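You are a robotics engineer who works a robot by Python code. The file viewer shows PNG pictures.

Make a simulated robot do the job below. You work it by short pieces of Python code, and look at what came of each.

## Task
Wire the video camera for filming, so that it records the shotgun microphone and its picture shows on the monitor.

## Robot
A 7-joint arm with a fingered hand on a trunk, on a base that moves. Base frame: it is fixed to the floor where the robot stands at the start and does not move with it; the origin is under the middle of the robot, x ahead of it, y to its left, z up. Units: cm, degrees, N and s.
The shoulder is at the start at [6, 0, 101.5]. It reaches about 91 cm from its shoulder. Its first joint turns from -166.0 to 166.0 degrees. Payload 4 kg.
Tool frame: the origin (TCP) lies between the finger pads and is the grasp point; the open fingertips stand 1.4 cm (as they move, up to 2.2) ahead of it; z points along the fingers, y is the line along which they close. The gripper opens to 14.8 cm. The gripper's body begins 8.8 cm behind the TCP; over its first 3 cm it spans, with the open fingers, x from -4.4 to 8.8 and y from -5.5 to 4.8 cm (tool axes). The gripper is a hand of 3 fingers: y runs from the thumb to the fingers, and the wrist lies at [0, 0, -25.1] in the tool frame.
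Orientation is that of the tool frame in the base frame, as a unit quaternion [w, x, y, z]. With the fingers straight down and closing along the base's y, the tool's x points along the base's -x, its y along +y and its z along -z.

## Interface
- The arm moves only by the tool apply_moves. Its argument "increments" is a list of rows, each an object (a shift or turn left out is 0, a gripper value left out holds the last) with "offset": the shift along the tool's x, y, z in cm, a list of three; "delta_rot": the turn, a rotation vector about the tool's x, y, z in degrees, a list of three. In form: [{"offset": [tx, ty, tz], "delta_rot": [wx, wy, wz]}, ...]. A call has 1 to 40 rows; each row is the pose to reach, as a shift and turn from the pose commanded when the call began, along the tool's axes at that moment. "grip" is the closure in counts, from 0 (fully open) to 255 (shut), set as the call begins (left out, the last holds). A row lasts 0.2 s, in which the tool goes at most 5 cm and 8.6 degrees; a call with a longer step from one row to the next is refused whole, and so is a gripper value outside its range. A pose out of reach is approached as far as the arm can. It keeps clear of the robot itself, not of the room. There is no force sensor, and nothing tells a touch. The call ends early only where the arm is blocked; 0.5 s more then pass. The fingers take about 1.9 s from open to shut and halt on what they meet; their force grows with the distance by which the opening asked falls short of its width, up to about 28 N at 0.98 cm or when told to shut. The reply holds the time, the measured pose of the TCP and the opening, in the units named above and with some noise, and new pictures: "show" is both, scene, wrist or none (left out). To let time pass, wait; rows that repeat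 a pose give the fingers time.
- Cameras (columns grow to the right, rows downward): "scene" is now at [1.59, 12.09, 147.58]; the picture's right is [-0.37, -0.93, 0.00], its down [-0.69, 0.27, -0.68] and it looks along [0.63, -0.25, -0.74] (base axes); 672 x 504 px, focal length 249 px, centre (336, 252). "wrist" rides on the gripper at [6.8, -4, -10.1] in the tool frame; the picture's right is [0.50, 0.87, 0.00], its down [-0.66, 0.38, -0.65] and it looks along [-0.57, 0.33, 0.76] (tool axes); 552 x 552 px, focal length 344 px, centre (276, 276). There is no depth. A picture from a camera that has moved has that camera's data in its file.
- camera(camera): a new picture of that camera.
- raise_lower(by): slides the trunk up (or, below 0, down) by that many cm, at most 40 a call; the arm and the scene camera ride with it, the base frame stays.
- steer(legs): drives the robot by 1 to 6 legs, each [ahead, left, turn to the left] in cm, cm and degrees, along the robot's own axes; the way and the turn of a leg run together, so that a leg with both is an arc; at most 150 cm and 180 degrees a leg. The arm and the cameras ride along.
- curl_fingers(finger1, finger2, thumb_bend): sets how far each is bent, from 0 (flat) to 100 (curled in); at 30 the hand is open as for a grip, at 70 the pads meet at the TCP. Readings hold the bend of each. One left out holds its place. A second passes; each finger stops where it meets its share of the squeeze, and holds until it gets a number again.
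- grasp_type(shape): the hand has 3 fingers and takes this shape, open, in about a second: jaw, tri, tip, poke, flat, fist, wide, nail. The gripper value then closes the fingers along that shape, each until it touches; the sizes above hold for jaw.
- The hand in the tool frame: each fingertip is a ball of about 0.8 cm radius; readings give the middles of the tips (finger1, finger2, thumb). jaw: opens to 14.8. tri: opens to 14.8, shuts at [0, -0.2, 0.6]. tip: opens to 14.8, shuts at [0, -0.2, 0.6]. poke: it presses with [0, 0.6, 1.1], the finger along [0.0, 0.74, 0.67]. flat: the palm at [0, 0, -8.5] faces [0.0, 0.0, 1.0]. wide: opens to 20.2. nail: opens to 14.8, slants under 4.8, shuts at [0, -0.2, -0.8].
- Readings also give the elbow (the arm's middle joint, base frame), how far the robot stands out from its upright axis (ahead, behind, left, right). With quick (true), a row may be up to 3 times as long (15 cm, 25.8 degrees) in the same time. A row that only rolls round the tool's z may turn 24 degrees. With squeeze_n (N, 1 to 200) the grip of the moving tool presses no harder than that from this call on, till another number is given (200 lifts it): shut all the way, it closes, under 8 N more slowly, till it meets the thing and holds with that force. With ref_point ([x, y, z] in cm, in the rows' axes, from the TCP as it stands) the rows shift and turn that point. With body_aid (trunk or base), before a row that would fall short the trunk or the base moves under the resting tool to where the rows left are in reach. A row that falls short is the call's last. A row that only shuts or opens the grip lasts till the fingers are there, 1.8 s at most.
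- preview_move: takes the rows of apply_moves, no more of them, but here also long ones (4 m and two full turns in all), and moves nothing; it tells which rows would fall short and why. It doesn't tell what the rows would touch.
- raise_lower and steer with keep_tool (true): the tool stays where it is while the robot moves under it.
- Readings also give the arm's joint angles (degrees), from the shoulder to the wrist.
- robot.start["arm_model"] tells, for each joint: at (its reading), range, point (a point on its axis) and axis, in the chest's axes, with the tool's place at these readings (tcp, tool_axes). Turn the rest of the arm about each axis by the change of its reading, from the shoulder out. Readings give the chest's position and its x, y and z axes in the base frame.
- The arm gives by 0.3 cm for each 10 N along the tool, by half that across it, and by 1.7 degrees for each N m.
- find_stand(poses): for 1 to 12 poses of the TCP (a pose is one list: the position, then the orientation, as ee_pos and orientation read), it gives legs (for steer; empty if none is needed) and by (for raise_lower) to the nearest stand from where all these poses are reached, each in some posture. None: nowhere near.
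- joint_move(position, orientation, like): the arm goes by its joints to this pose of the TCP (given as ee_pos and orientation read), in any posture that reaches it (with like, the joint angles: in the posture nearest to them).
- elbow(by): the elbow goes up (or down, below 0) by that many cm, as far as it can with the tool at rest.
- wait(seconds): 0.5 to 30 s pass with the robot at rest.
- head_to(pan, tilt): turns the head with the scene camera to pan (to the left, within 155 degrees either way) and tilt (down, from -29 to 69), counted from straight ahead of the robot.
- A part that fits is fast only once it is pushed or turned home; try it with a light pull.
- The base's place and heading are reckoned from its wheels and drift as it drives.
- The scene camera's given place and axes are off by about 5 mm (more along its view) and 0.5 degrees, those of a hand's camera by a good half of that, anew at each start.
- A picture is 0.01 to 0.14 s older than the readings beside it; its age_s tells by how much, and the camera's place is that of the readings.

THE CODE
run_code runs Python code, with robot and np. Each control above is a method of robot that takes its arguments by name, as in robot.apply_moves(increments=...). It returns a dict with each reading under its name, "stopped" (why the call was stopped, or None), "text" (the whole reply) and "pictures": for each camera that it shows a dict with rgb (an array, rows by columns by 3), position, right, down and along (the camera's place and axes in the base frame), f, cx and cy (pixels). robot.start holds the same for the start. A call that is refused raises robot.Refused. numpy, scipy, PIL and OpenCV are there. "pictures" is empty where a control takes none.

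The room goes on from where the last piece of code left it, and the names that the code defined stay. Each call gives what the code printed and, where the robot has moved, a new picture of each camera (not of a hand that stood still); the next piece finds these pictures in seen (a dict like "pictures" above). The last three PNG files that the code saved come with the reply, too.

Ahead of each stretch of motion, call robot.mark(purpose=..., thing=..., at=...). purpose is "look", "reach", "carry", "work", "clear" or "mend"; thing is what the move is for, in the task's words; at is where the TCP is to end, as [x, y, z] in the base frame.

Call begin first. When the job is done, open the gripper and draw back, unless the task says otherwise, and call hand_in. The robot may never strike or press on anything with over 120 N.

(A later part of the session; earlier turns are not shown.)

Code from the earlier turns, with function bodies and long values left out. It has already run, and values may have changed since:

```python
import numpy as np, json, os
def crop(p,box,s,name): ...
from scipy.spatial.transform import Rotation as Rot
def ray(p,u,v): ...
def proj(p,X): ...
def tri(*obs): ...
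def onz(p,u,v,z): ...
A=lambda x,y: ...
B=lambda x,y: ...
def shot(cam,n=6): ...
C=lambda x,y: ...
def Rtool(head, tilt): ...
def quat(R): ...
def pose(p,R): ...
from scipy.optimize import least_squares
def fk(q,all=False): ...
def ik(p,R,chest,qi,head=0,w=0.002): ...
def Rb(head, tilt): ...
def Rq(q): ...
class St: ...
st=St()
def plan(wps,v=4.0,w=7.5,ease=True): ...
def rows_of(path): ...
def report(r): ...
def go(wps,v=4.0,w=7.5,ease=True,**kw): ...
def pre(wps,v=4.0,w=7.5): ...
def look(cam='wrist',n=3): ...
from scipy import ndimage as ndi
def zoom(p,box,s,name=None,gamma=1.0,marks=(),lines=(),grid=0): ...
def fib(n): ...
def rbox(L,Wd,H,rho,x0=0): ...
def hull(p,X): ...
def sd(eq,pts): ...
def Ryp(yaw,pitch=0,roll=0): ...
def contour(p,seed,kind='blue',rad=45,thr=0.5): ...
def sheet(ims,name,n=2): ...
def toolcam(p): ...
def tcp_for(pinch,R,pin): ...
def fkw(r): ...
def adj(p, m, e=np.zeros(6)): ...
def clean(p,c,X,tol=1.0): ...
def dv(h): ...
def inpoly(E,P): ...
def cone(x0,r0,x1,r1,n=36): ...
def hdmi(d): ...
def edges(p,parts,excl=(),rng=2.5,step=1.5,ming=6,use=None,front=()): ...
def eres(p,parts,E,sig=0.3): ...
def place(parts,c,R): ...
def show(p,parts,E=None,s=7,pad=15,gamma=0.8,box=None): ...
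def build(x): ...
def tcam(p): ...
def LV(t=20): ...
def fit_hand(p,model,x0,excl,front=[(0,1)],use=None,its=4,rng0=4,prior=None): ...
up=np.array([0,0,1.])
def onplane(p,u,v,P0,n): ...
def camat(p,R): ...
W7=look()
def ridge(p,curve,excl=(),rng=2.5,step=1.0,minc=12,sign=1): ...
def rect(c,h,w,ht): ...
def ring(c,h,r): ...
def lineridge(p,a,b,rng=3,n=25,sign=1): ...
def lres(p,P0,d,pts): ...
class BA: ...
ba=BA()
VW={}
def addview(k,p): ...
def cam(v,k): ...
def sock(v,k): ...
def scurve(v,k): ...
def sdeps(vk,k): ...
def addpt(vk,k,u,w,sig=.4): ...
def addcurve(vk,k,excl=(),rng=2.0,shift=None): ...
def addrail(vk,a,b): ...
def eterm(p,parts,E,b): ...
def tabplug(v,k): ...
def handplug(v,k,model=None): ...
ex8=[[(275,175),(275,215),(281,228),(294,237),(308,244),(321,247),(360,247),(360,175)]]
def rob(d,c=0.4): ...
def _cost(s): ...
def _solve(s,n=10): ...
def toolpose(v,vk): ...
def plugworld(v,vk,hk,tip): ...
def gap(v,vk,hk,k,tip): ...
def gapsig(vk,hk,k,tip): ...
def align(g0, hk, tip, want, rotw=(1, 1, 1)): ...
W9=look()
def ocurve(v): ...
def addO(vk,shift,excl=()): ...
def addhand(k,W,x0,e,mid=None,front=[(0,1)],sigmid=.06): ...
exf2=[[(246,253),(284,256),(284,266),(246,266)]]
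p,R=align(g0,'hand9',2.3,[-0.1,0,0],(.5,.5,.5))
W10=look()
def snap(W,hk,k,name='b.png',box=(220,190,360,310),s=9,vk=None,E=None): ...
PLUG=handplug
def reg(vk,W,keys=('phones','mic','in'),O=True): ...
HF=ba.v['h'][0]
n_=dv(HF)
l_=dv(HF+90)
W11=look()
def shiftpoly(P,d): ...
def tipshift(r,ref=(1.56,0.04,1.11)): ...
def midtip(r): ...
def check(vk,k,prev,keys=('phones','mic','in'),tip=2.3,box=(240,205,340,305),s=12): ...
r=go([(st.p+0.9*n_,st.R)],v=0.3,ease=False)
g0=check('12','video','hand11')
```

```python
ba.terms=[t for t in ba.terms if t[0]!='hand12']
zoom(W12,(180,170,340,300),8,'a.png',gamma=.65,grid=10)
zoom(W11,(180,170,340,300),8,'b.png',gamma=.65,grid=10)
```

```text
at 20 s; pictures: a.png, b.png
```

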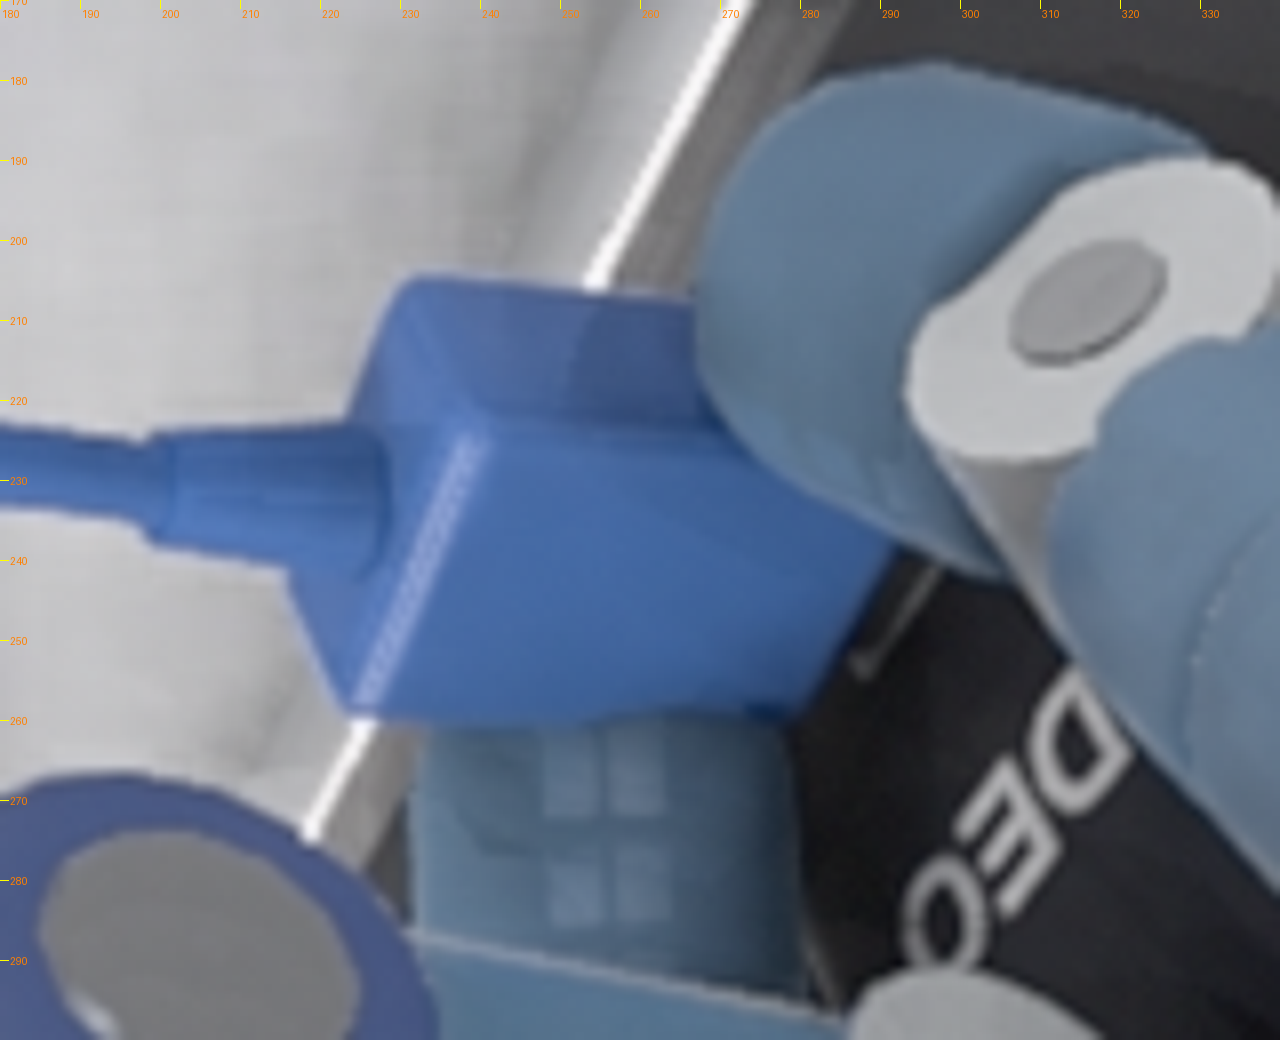

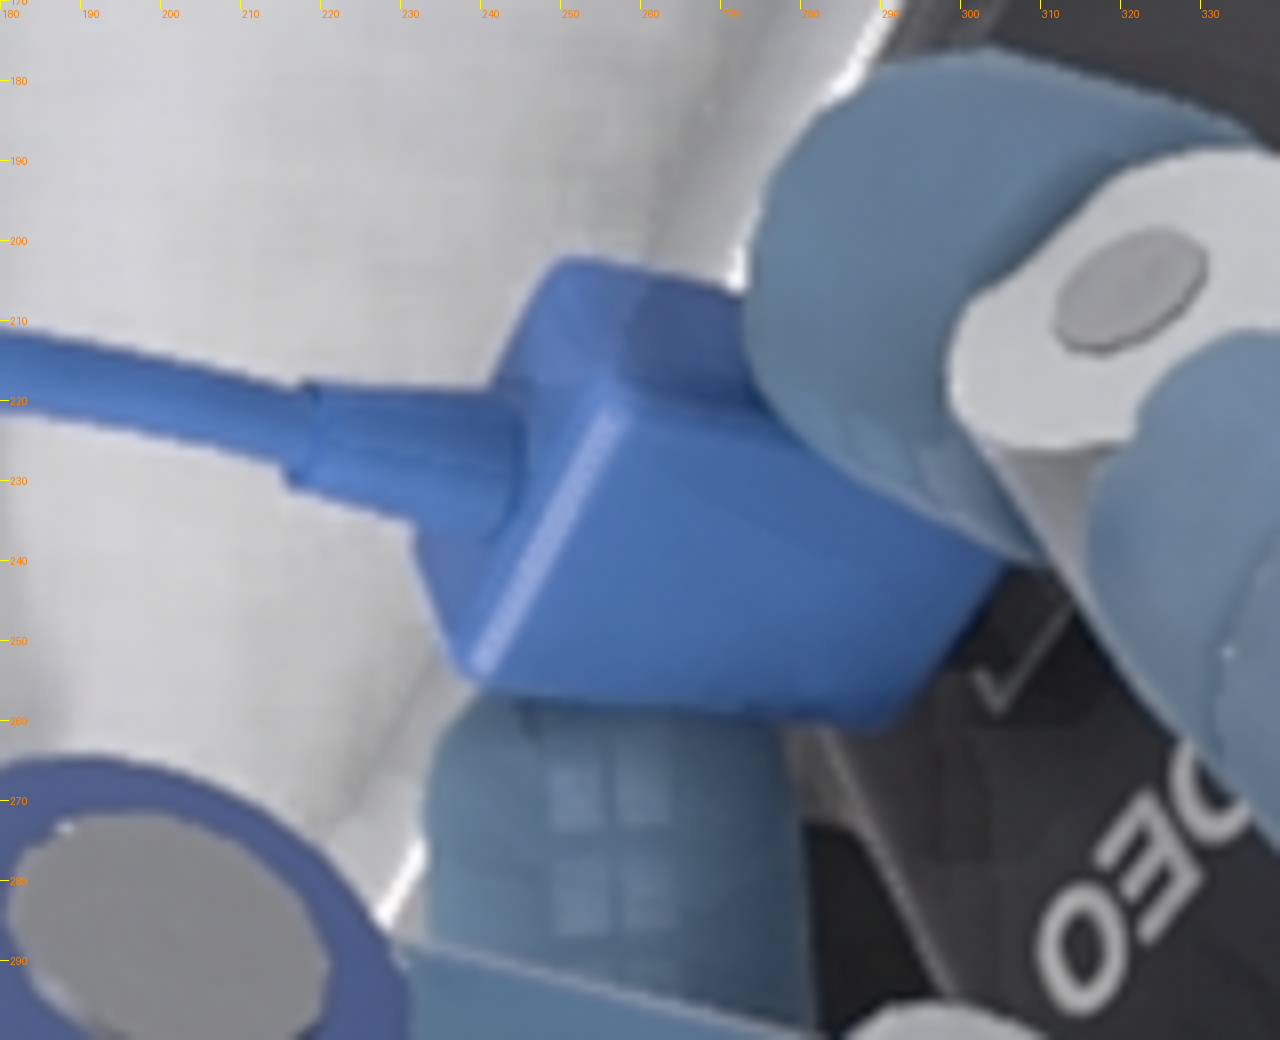

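```python
ex12=[[(264,175),(264,218),(271,229),(284,238),(292,242),(321,250),(360,247),(360,175)],[(246,254),(280,254),(280,266),(246,266)]]
E=addhand('hand12',W12,np.array([-.2,-.75,1.4,8,0,0]),ex12,None)
ba.solve(8);ba.rep(['hand12']);g=gapsig('12','hand12','video',2.3)
show(adj(toolcam(W12),ba.v['m']),handplug(ba.v,'hand12'),E,s=9,gamma=.6).save('a.png')
for vk in('9','10','11','12'):
    p_,R_=toolpose(ba.v,vk);print(vk,Ryp(HF).T@(p_-ba.v['video']),[Ryp(HF).T@(p_+R_@t-ba.v['video']) for t in np.array(VW[vk]['r']['fingertips'])])
```

```text
hand12 [-0.26 -0.69  1.26  5.87 -6.18 -3.48] +- [0.03 0.06 0.11 0.45 0.48 0.93]
tip rel. socket (in, left, up | yaw, pitch, roll) [ 0.46 -0.08 -0.11  3.35 -4.98 -1.62] +- [0.04 0.04 0.06 0.44 0.51 0.94]
9 [-3.73 -0.09  1.5 ] [array([-3.21,  1.46,  0.49]), array([-3.37, -1.82,  0.46]), array([-2.46, -0.24,  6.09])]
10 [-2.96  0.01  1.57] [array([-2.46,  1.58,  0.61]), array([-2.58, -1.7 ,  0.49]), array([-1.72, -0.28,  6.17])]
11 [-2.54  0.01  1.45] [array([-2.23,  1.59,  0.51]), array([-2.18, -1.67,  0.31]), array([-1.31, -0.27,  6.05])]
12 [-1.63 -0.01  1.52] [array([-1.51,  1.55,  0.46]), array([-1.32, -1.63,  0.42]), array([-0.4 , -0.29,  6.12])]
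at 20 s; pictures: a.png
```

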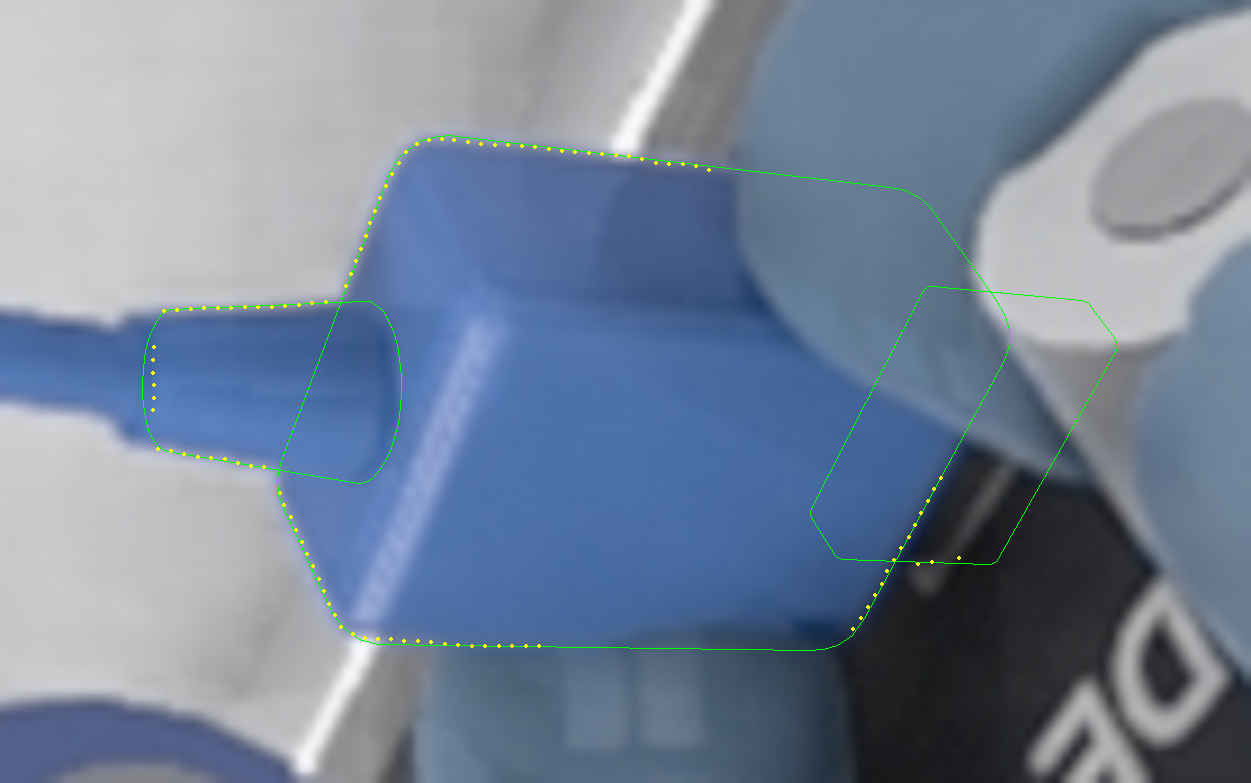

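```python
r=go([(st.p-0.3*n_-0.12*up,st.R)],v=0.3,ease=False)
r=robot.curl_fingers(finger1=61.5,finger2=61.5);report(r)
W13=look();reg('13',W13,('phones','mic'));ba.solve(4)
def wplug(k,g): 
    Rf=Ryp(HF);Rp=Rf@Ryp(*g[3:]);return place(hdmi(ba.v['D']),sock(ba.v,k)+Rf@g[:3]-Rp@[2.3,0,0],Rp)
show(cam(ba.v,'13'),wplug('video',g),s=9,gamma=.6,pad=25).save('a.png')
def tipsrel(vk,k):
    p_,R_=toolpose(ba.v,vk);print('tcp',Ryp(HF).T@(p_-sock(ba.v,k)),'tips',[Ryp(HF).T@(p_+R_@t-sock(ba.v,k)) for t in np.array(VW[vk]['r']['fingertips'])])
tipsrel('13','video')
```

```text
t 21.1 stopped None ee [70.0, 6.48, 86.13] err [ 0.16 -0.01 -0.08] rot err [-0.16 -0.17  0.23]
  q [-12.8, 45.3, -16.6, 76.5, 29.3, 42.6, -34.7] bend [65.0, 64.0, 100.0] tips [[1.49, -0.23, 1.08], [-1.58, -0.05, 1.14], [-0.06, 2.81, -3.85]] chest [-0.04, 0.07, 101.48]
t 22.4 stopped None ee [69.86, 6.48, 86.29] err [ 0.02 -0.01  0.08] rot err [-0.03 -0.16  0.41]
  q [-12.7, 45.2, -16.4, 76.8, 29.4, 42.5, -35.0] bend [59.0, 61.0, 100.0] tips [[2.59, 0.45, 1.0], [-2.19, 0.65, 1.05], [0.04, 2.8, -3.73]] chest [-0.07, 0.06, 101.48]
  phones [421.46  59.73] [64.6  1.5  2.5]
  mic [355.62 158.68] [15.6  1.   1. ]
tcp [-2.02  0.01  1.31] tips [array([-1.13,  2.59,  0.63]), array([-1.13, -2.19,  0.48]), array([-0.76, -0.17,  5.79])]
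at 22 s; pictures: scene, wrist, a.png
```

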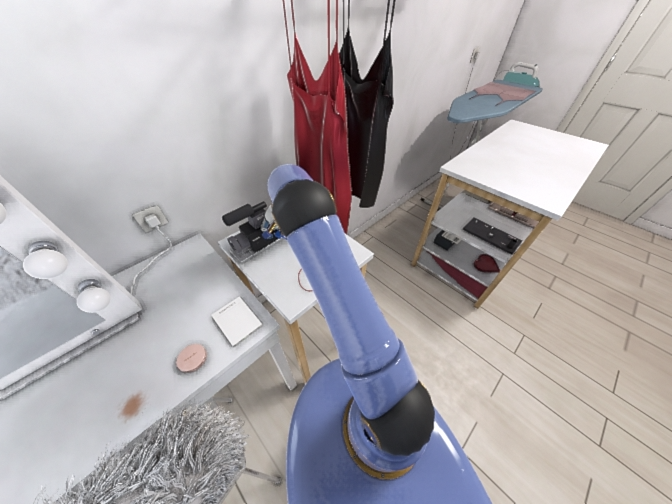

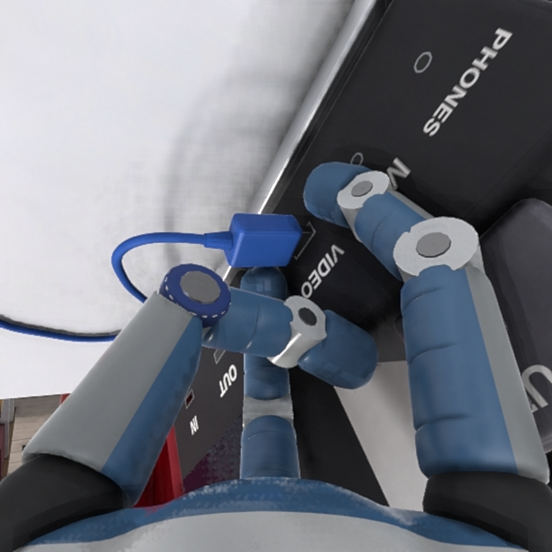

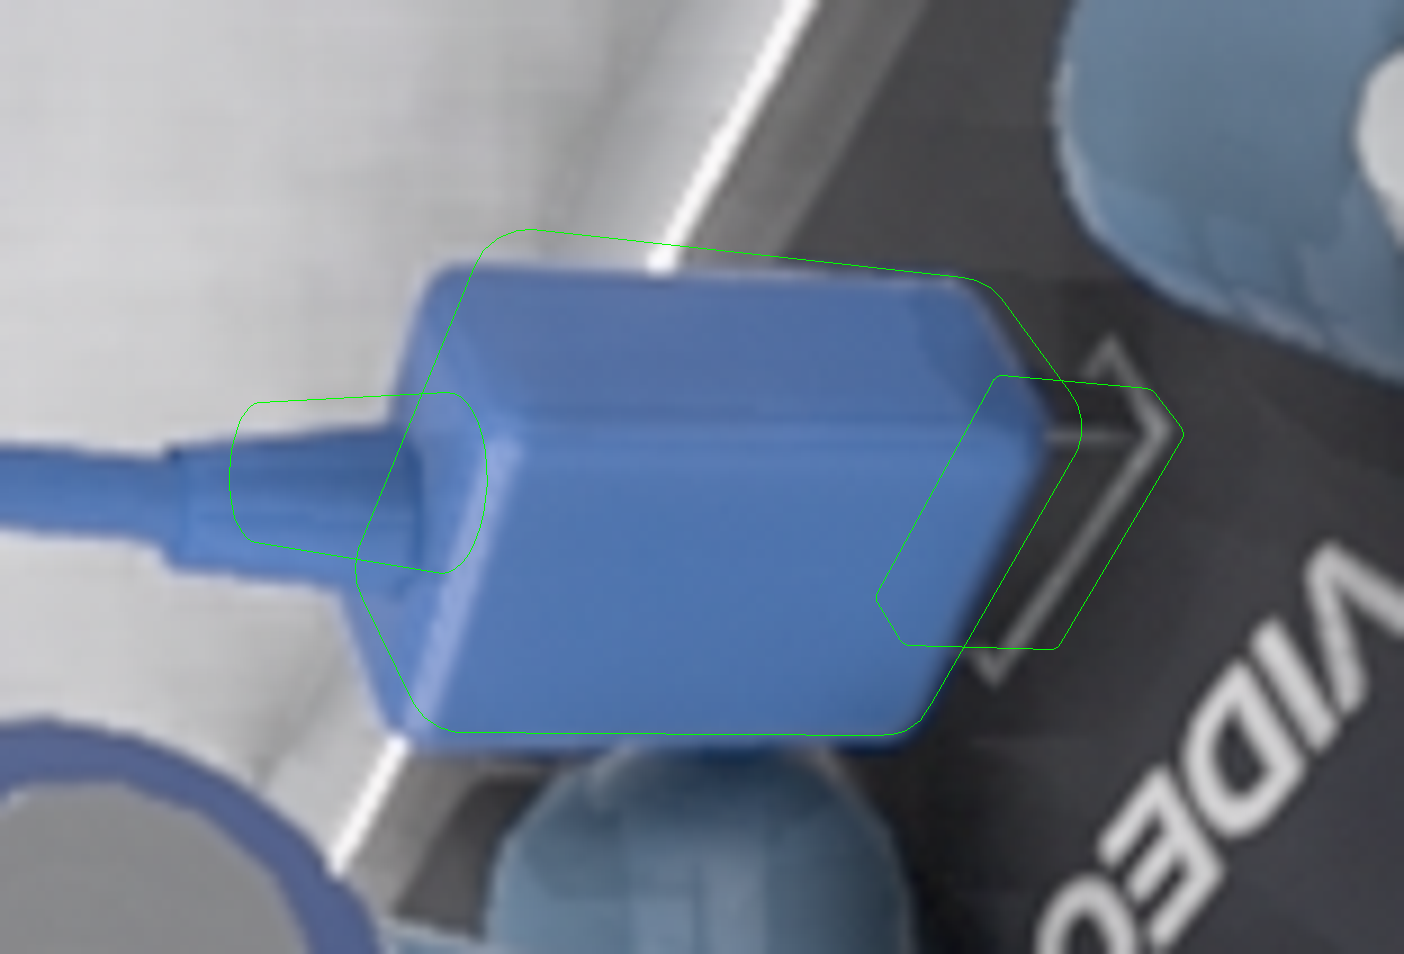

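```python
def fitw(vk,k,g0,ex=(),model=None,tip=2.3,front=[(0,1)],use=None,prior=(.3,.08,.08,20,20,5),mean=None,rngs=(5,4,3,2,1.8)):
    V=cam(ba.v,vk);M=hdmi(ba.v['D']) if model is None else model;Rf=Ryp(HF);x=np.array(g0,float)
    def mk(g):
        Rp=Rf@Ryp(*g[3:]);return place(M,sock(ba.v,k)+Rf@g[:3]-Rp@[tip,0,0],Rp)
    m=np.array([x[0],0,0,0,0,0]) if mean is None else np.array(mean,float)
    for rng in rngs:
        E=edges(V,mk(x),ex,rng=rng,front=front,ming=4,use=use)
        s=least_squares(lambda g:np.r_[eterm(V,mk(g),E,ba.v['eb'][0]),(g-m)/prior],x,max_nfev=20);x=s.x
    print('plug tip rel. socket',x,'+-',np.sqrt(np.diag(np.linalg.inv(s.jac.T@s.jac))))
    show(V,mk(x),E,s=9,gamma=.6,pad=20).save('a.png');return x
g=fitw('13','video',[.35,0,0,10,-6,0],use=(0,2))
```

```text
plug tip rel. socket [ 0.36  0.02 -0.03  9.18 -1.94 -1.26] +- [0.02 0.02 0.02 0.48 0.55 0.66]
at 22 s; pictures: a.png
```

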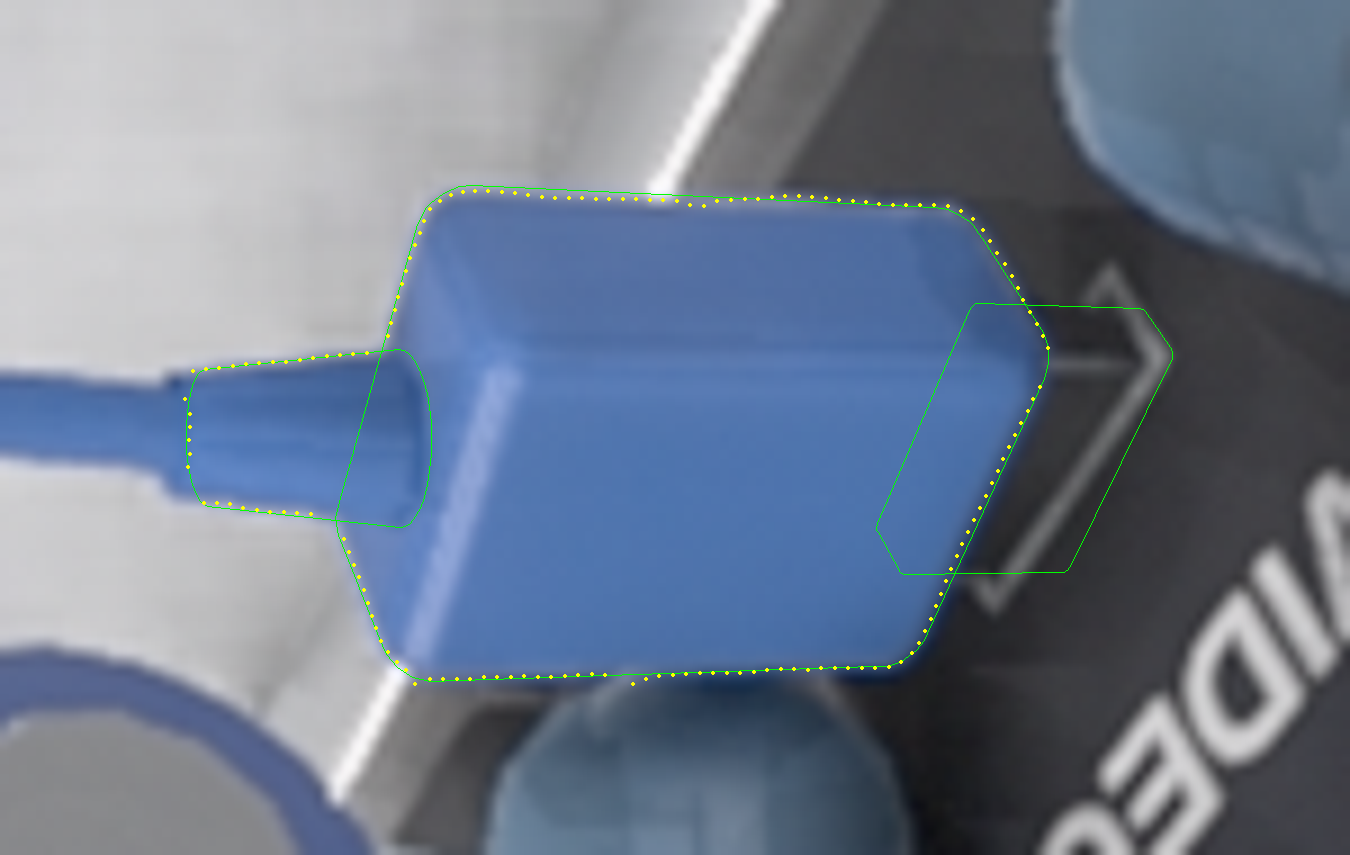

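```python
r=go([(st.p-1.0*n_-0.65*up-0.1*l_,st.R),(st.p-2.8*n_-1.0*up-0.15*l_,st.R)],v=0.7,ease=False)
W14=look();reg('14',W14,('phones','mic'));ba.solve(4);tipsrel('14','video')
zoom(W14,(220,150,420,320),6,'b.png',gamma=.6,lines=[hull(cam(ba.v,'14'),X)[0] for X in wplug('video',g)],grid=20)
```

```text
t 23.9 stopped None ee [67.41, 5.29, 85.22] err [ 0.11 -0.02  0.01] rot err [-0.07 -0.24  0.24]
  q [-11.7, 41.7, -15.1, 85.0, 30.1, 37.8, -38.2] bend [61.0, 62.0, 100.0] tips [[2.13, 0.74, 1.08], [-1.97, 0.71, 0.87], [0.04, 2.8, -3.73]] chest [-0.04, 0.07, 101.48]
  phones [491.99 104.8 ] [65.8 -2.5 -1. ]
  mic [419.53 191.25] [59. -2. -1.]
tcp [-4.7  -0.09  0.32] tips [array([-3.52,  2.01, -0.34]), array([-3.81, -2.08, -0.3 ]), array([-3.45, -0.26,  4.81])]
at 24 s; pictures: scene, wrist, b.png
```

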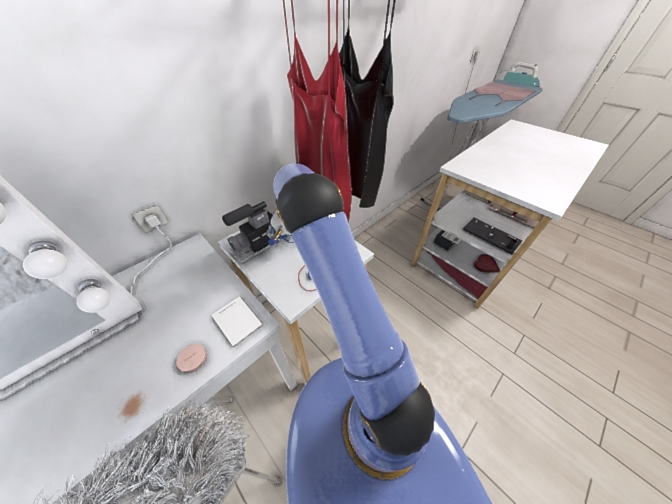

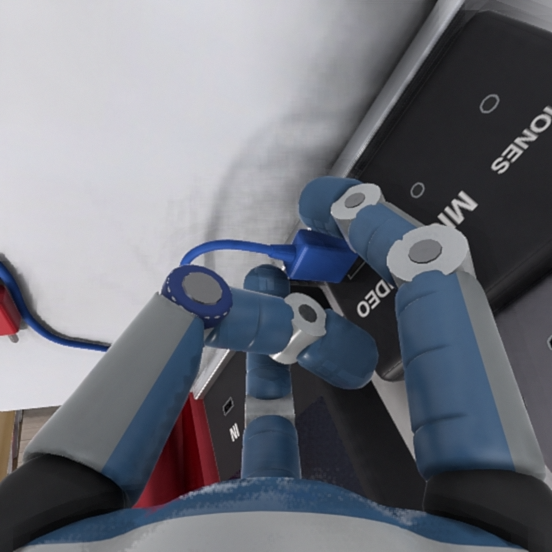

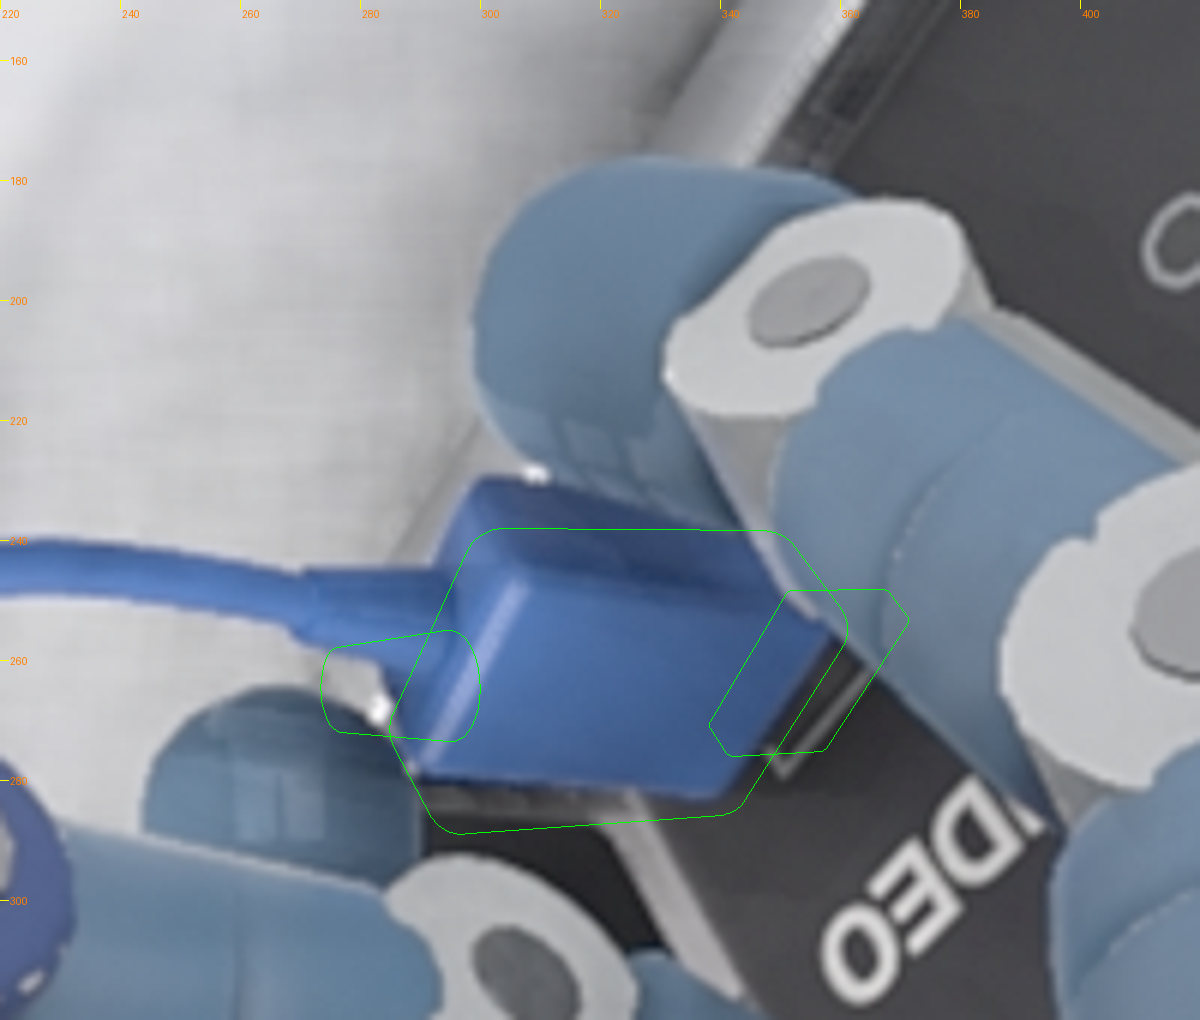

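```python
g=fitw('14','video',[.25,0,0,4,4,0],ex=[[(335,225),(344,240),(358,256),(375,256),(375,225)]],use=(0,2))
Rp=Ryp(*g[3:]);print('rear face centre',g[:3]-Rp@[3.7,0,0])
```

```text
plug tip rel. socket [ 0.37 -0.03  0.02  6.94  6.99  0.91] +- [0.03 0.02 0.02 0.42 0.53 0.64]
rear face centre [-3.27 -0.47 -0.43]
at 24 s; pictures: a.png
```

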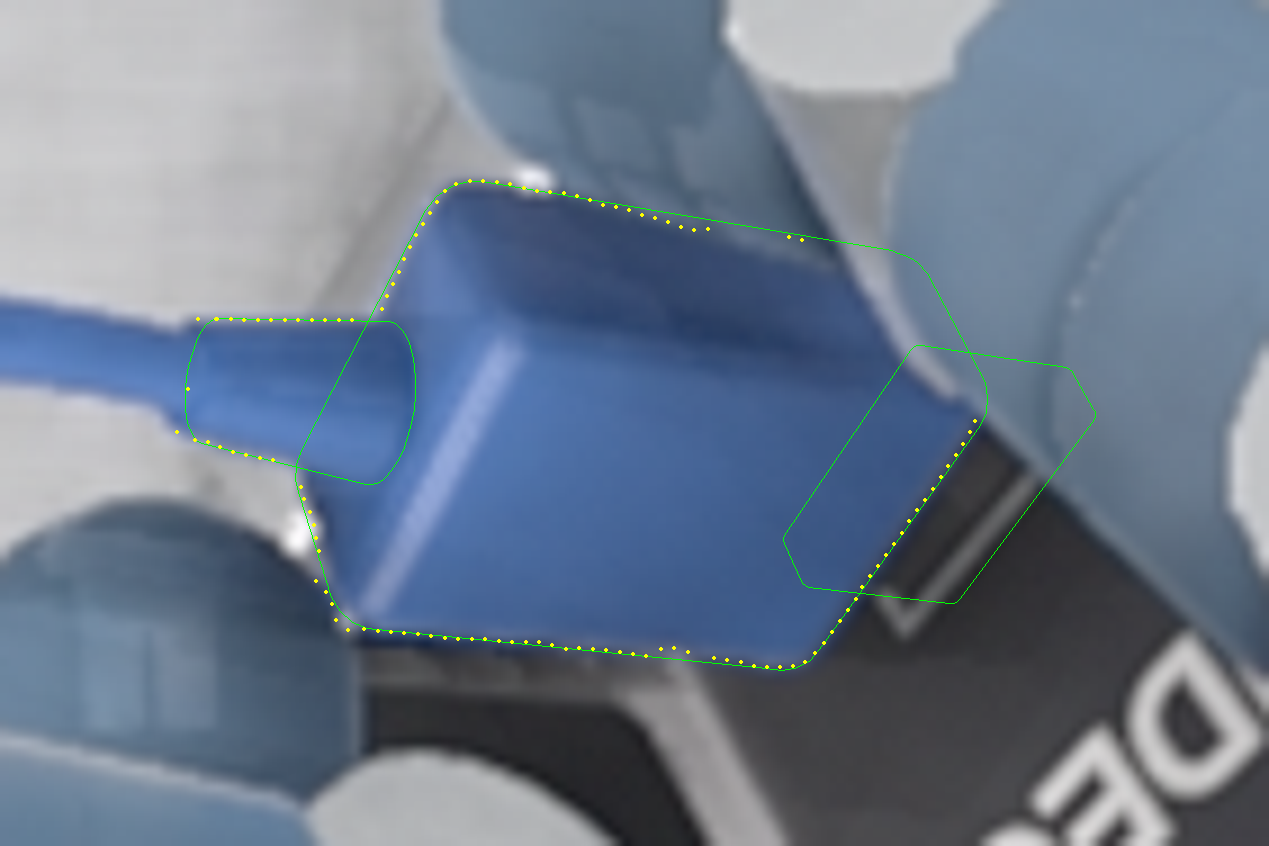

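```python
r=robot.curl_fingers(finger1=66.5,finger2=66.5);report(r)
W15=look();reg('15',W15,('phones','mic'));ba.solve(4);tipsrel('15','video')
zoom(W15,(220,150,420,320),6,'b.png',gamma=.6,lines=[hull(cam(ba.v,'15'),X)[0] for X in wplug('video',g)],grid=20)
```

```text
t 25.2 stopped None ee [67.47, 5.15, 85.18] err [ 0.17 -0.16 -0.03] rot err [-0.13 -0.17  0.07]
  q [-11.8, 41.8, -15.3, 84.9, 30.0, 37.9, -38.0] bend [65.0, 66.0, 100.0] tips [[1.53, 0.8, 0.65], [-1.4, 0.64, 0.65], [0.04, 2.8, -3.73]] chest [-0.04, 0.06, 101.48]
  phones [491.08  96.84] [62.7  1.   3.5]
  mic [418.66 184.78] [57.8  0.5  3. ]
tcp [-4.69 -0.2   0.31] tips [array([-3.63,  1.29,  0.05]), array([-3.92, -1.62, -0.11]), array([-3.42, -0.37,  4.8 ])]
at 25 s; pictures: scene, wrist, b.png
```

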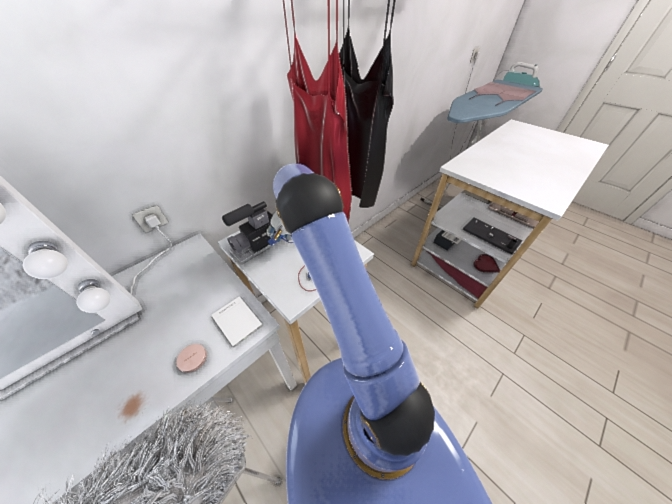

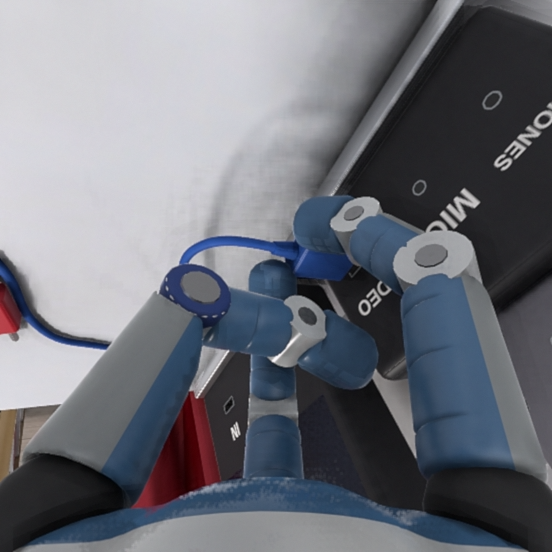

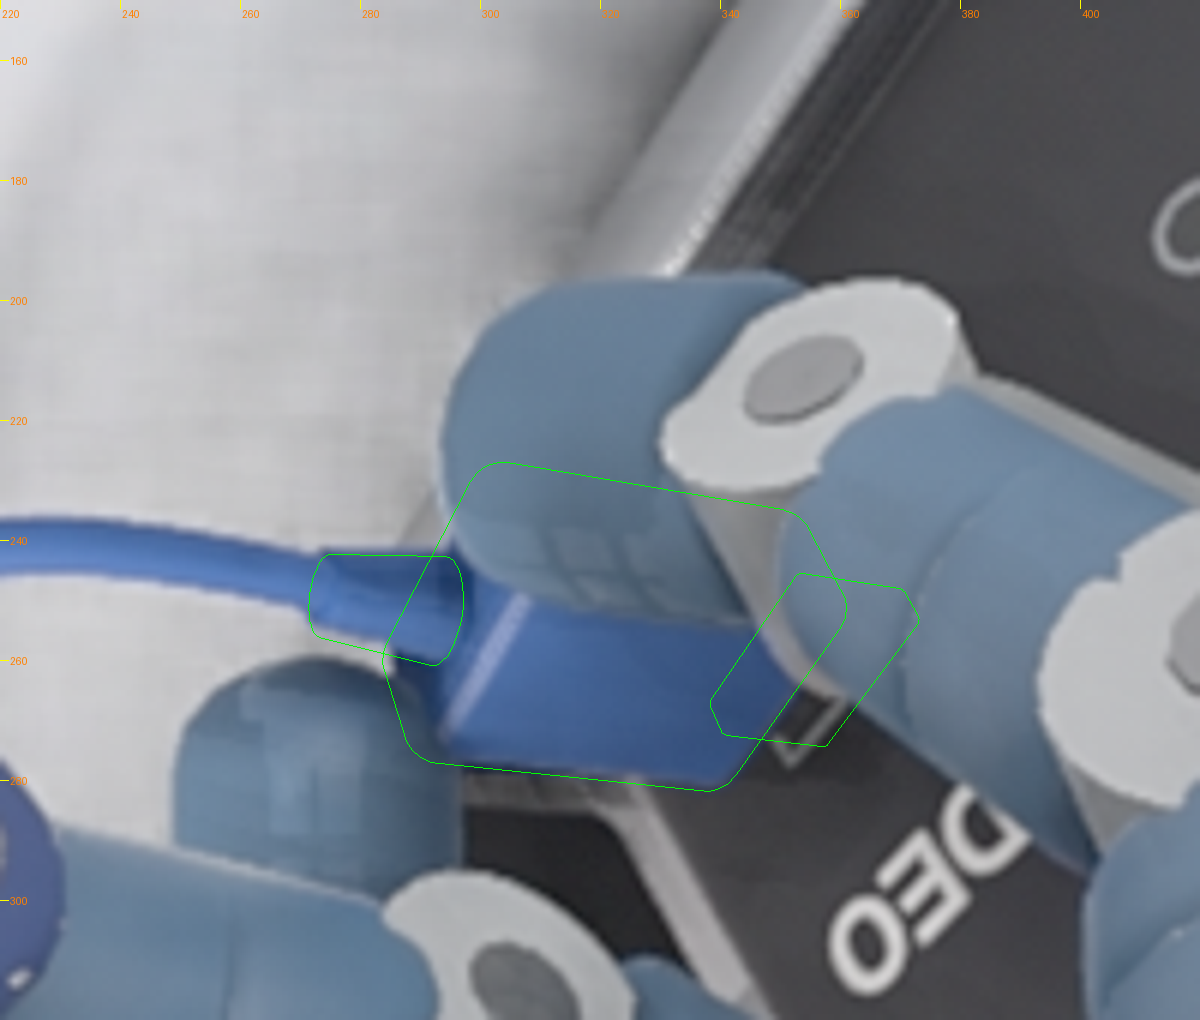

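```python
r=go([(st.p+0.3*n_+0.2*l_,st.R),(st.p+1.2*n_+0.2*l_,st.R)],v=0.3,ease=False)
W16=look();reg('16',W16,('phones','mic'));ba.solve(4);tipsrel('16','video')
def ghost(vk,k,g,box=(210,170,390,310),s=4,name='b.png',W=None):
    W=VW[vk];sheet([zoom(W,box,s,gamma=.55,lines=[hull(cam(ba.v,vk),X)[0] for X in wplug(k,np.array(g,float))]+[hull(cam(ba.v,vk),scurve(ba.v,k))[0]],grid=20),zoom(W,box,s,gamma=.55)],name)
ghost('16','video',[.9,0,0,0,0,0],box=(230,190,370,310),s=5.5)
```

```text
t 26.6 stopped None ee [68.14, 5.58, 85.04] err [-0.2  -0.36 -0.17] rot err [-0.18  0.17 -0.01]
  q [-12.2, 43.4, -15.7, 82.0, 29.5, 39.4, -36.5] bend [64.0, 65.0, 100.0] tips [[1.43, 1.07, 0.73], [-1.75, 0.37, 0.64], [0.04, 2.8, -3.73]] chest [-0.12, -0.13, 101.43]
  phones [483.05  90.05] [66.2 -2.   1. ]
  mic [408.99 182.77] [59.2 -1.5  0.5]
tcp [-3.91 -0.21  0.29] tips [array([-2.58,  1.17,  0.03]), array([-3.43, -1.97, -0.24]), array([-2.62, -0.39,  4.76])]
at 27 s; pictures: scene, wrist, b.png
```

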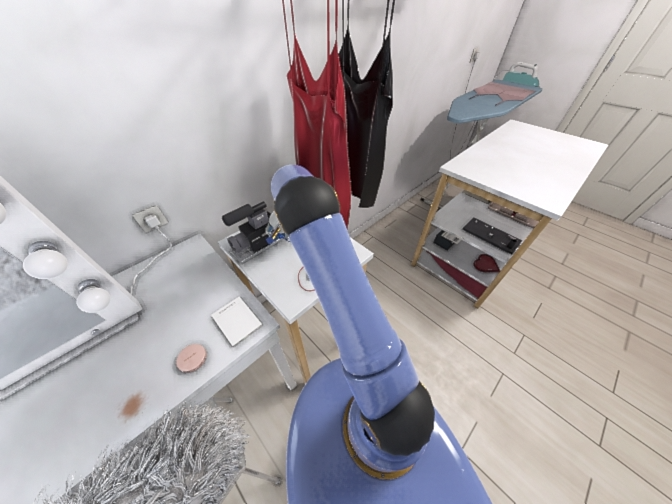

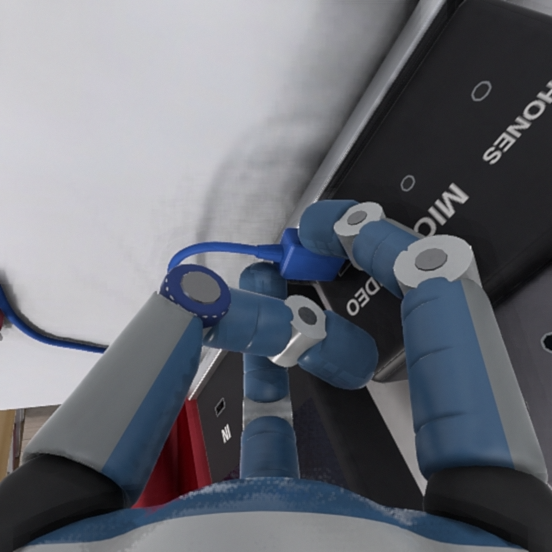

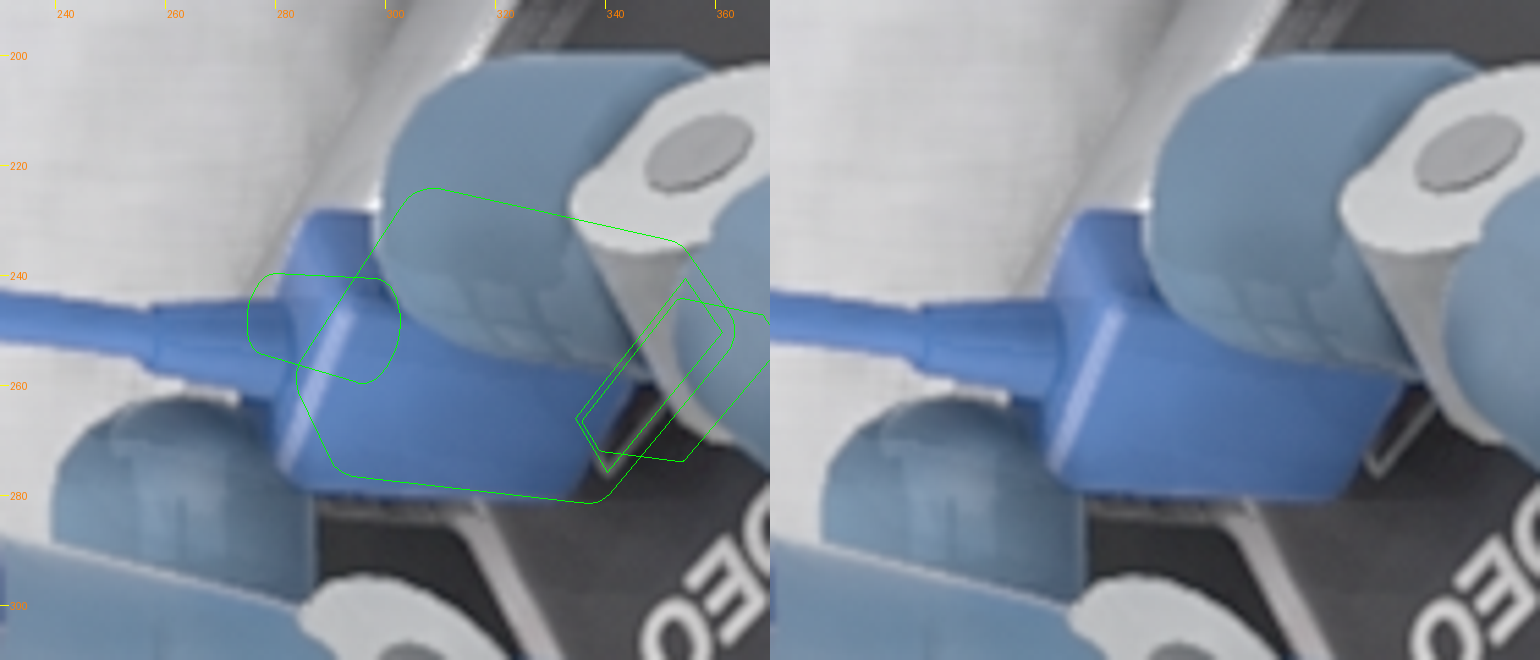

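```python
g=fitw('16','video',[.4,0,0,11,3,0],ex=[[(296,215),(296,240),(304,252),(320,259),(350,262),(375,256),(375,215)]],use=(0,2))
Rp=Ryp(*g[3:]);print('rear face centre',g[:3]-Rp@[3.7,0,0])
for vk in('9','10','11','12','13','14','15','16'):
    p_,R_=toolpose(ba.v,vk);W=VW[vk];print(vk,'true-cmd',Ryp(HF).T@(p_-W['cp']),'ee-cmd',Ryp(HF).T@(np.array(W['r']['ee_pos'])-W['cp']),'rot',Ryp(HF).T@np.degrees(Rot.from_matrix(R_@W['cR'].T).as_rotvec()),W['r']['chest position'],W['r']['robot x, y, heading'])
zoom(W13,(280,205,335,260),18,'b.png',gamma=.5)
zoom(W7,(45,345,95,385),20,'c.png',gamma=.45)
```

```text
plug tip rel. socket [0.45 0.07 0.08 9.96 6.45 2.14] +- [0.03 0.03 0.02 0.44 0.6  0.72]
rear face centre [-3.17 -0.57 -0.33]
9 true-cmd [-0.04  0.11  0.01] ee-cmd [ 0.11 -0.02 -0.09] rot [-0.26 -0.09  0.24] [-0.04, 0.06, 101.48] [0.18, 0.37, -0.1]
10 true-cmd [0.1  0.05 0.11] ee-cmd [ 0.1  -0.08 -0.02] rot [-0.01  0.1   0.18] [-0.04, 0.06, 101.48] [0.18, 0.37, -0.1]
11 true-cmd [0.02 0.06 0.06] ee-cmd [ 0.08 -0.05 -0.1 ] rot [-0.05  0.05  0.2 ] [-0.07, 0.06, 101.48] [0.18, 0.37, -0.1]
12 true-cmd [0.03 0.04 0.13] ee-cmd [ 0.11 -0.13  0.06] rot [-0.12  0.03  0.16] [-0.06, 0.06, 101.47] [0.18, 0.37, -0.1]
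13 true-cmd [-0.07  0.05  0.06] ee-cmd [ 0.02 -0.02  0.08] rot [ 0.01 -0.1   0.4 ] [-0.07, 0.06, 101.48] [0.18, 0.37, -0.1]
14 true-cmd [0.06 0.11 0.07] ee-cmd [ 0.1  -0.06  0.01] rot [-0.11 -0.2   0.22] [-0.04, 0.07, 101.48] [0.18, 0.37, -0.1]
15 true-cmd [0.08 0.01 0.08] ee-cmd [ 0.1  -0.21 -0.03] rot [-0.19 -0.01  0.07] [-0.04, 0.06, 101.48] [0.18, 0.37, -0.1]
16 true-cmd [-0.35 -0.2   0.06] ee-cmd [-0.32 -0.26 -0.17] rot [-0.09  0.36 -0.04] [-0.12, -0.13, 101.43] [0.17, 0.36, -0.1]
at 27 s; pictures: a.png, b.png, c.png
```

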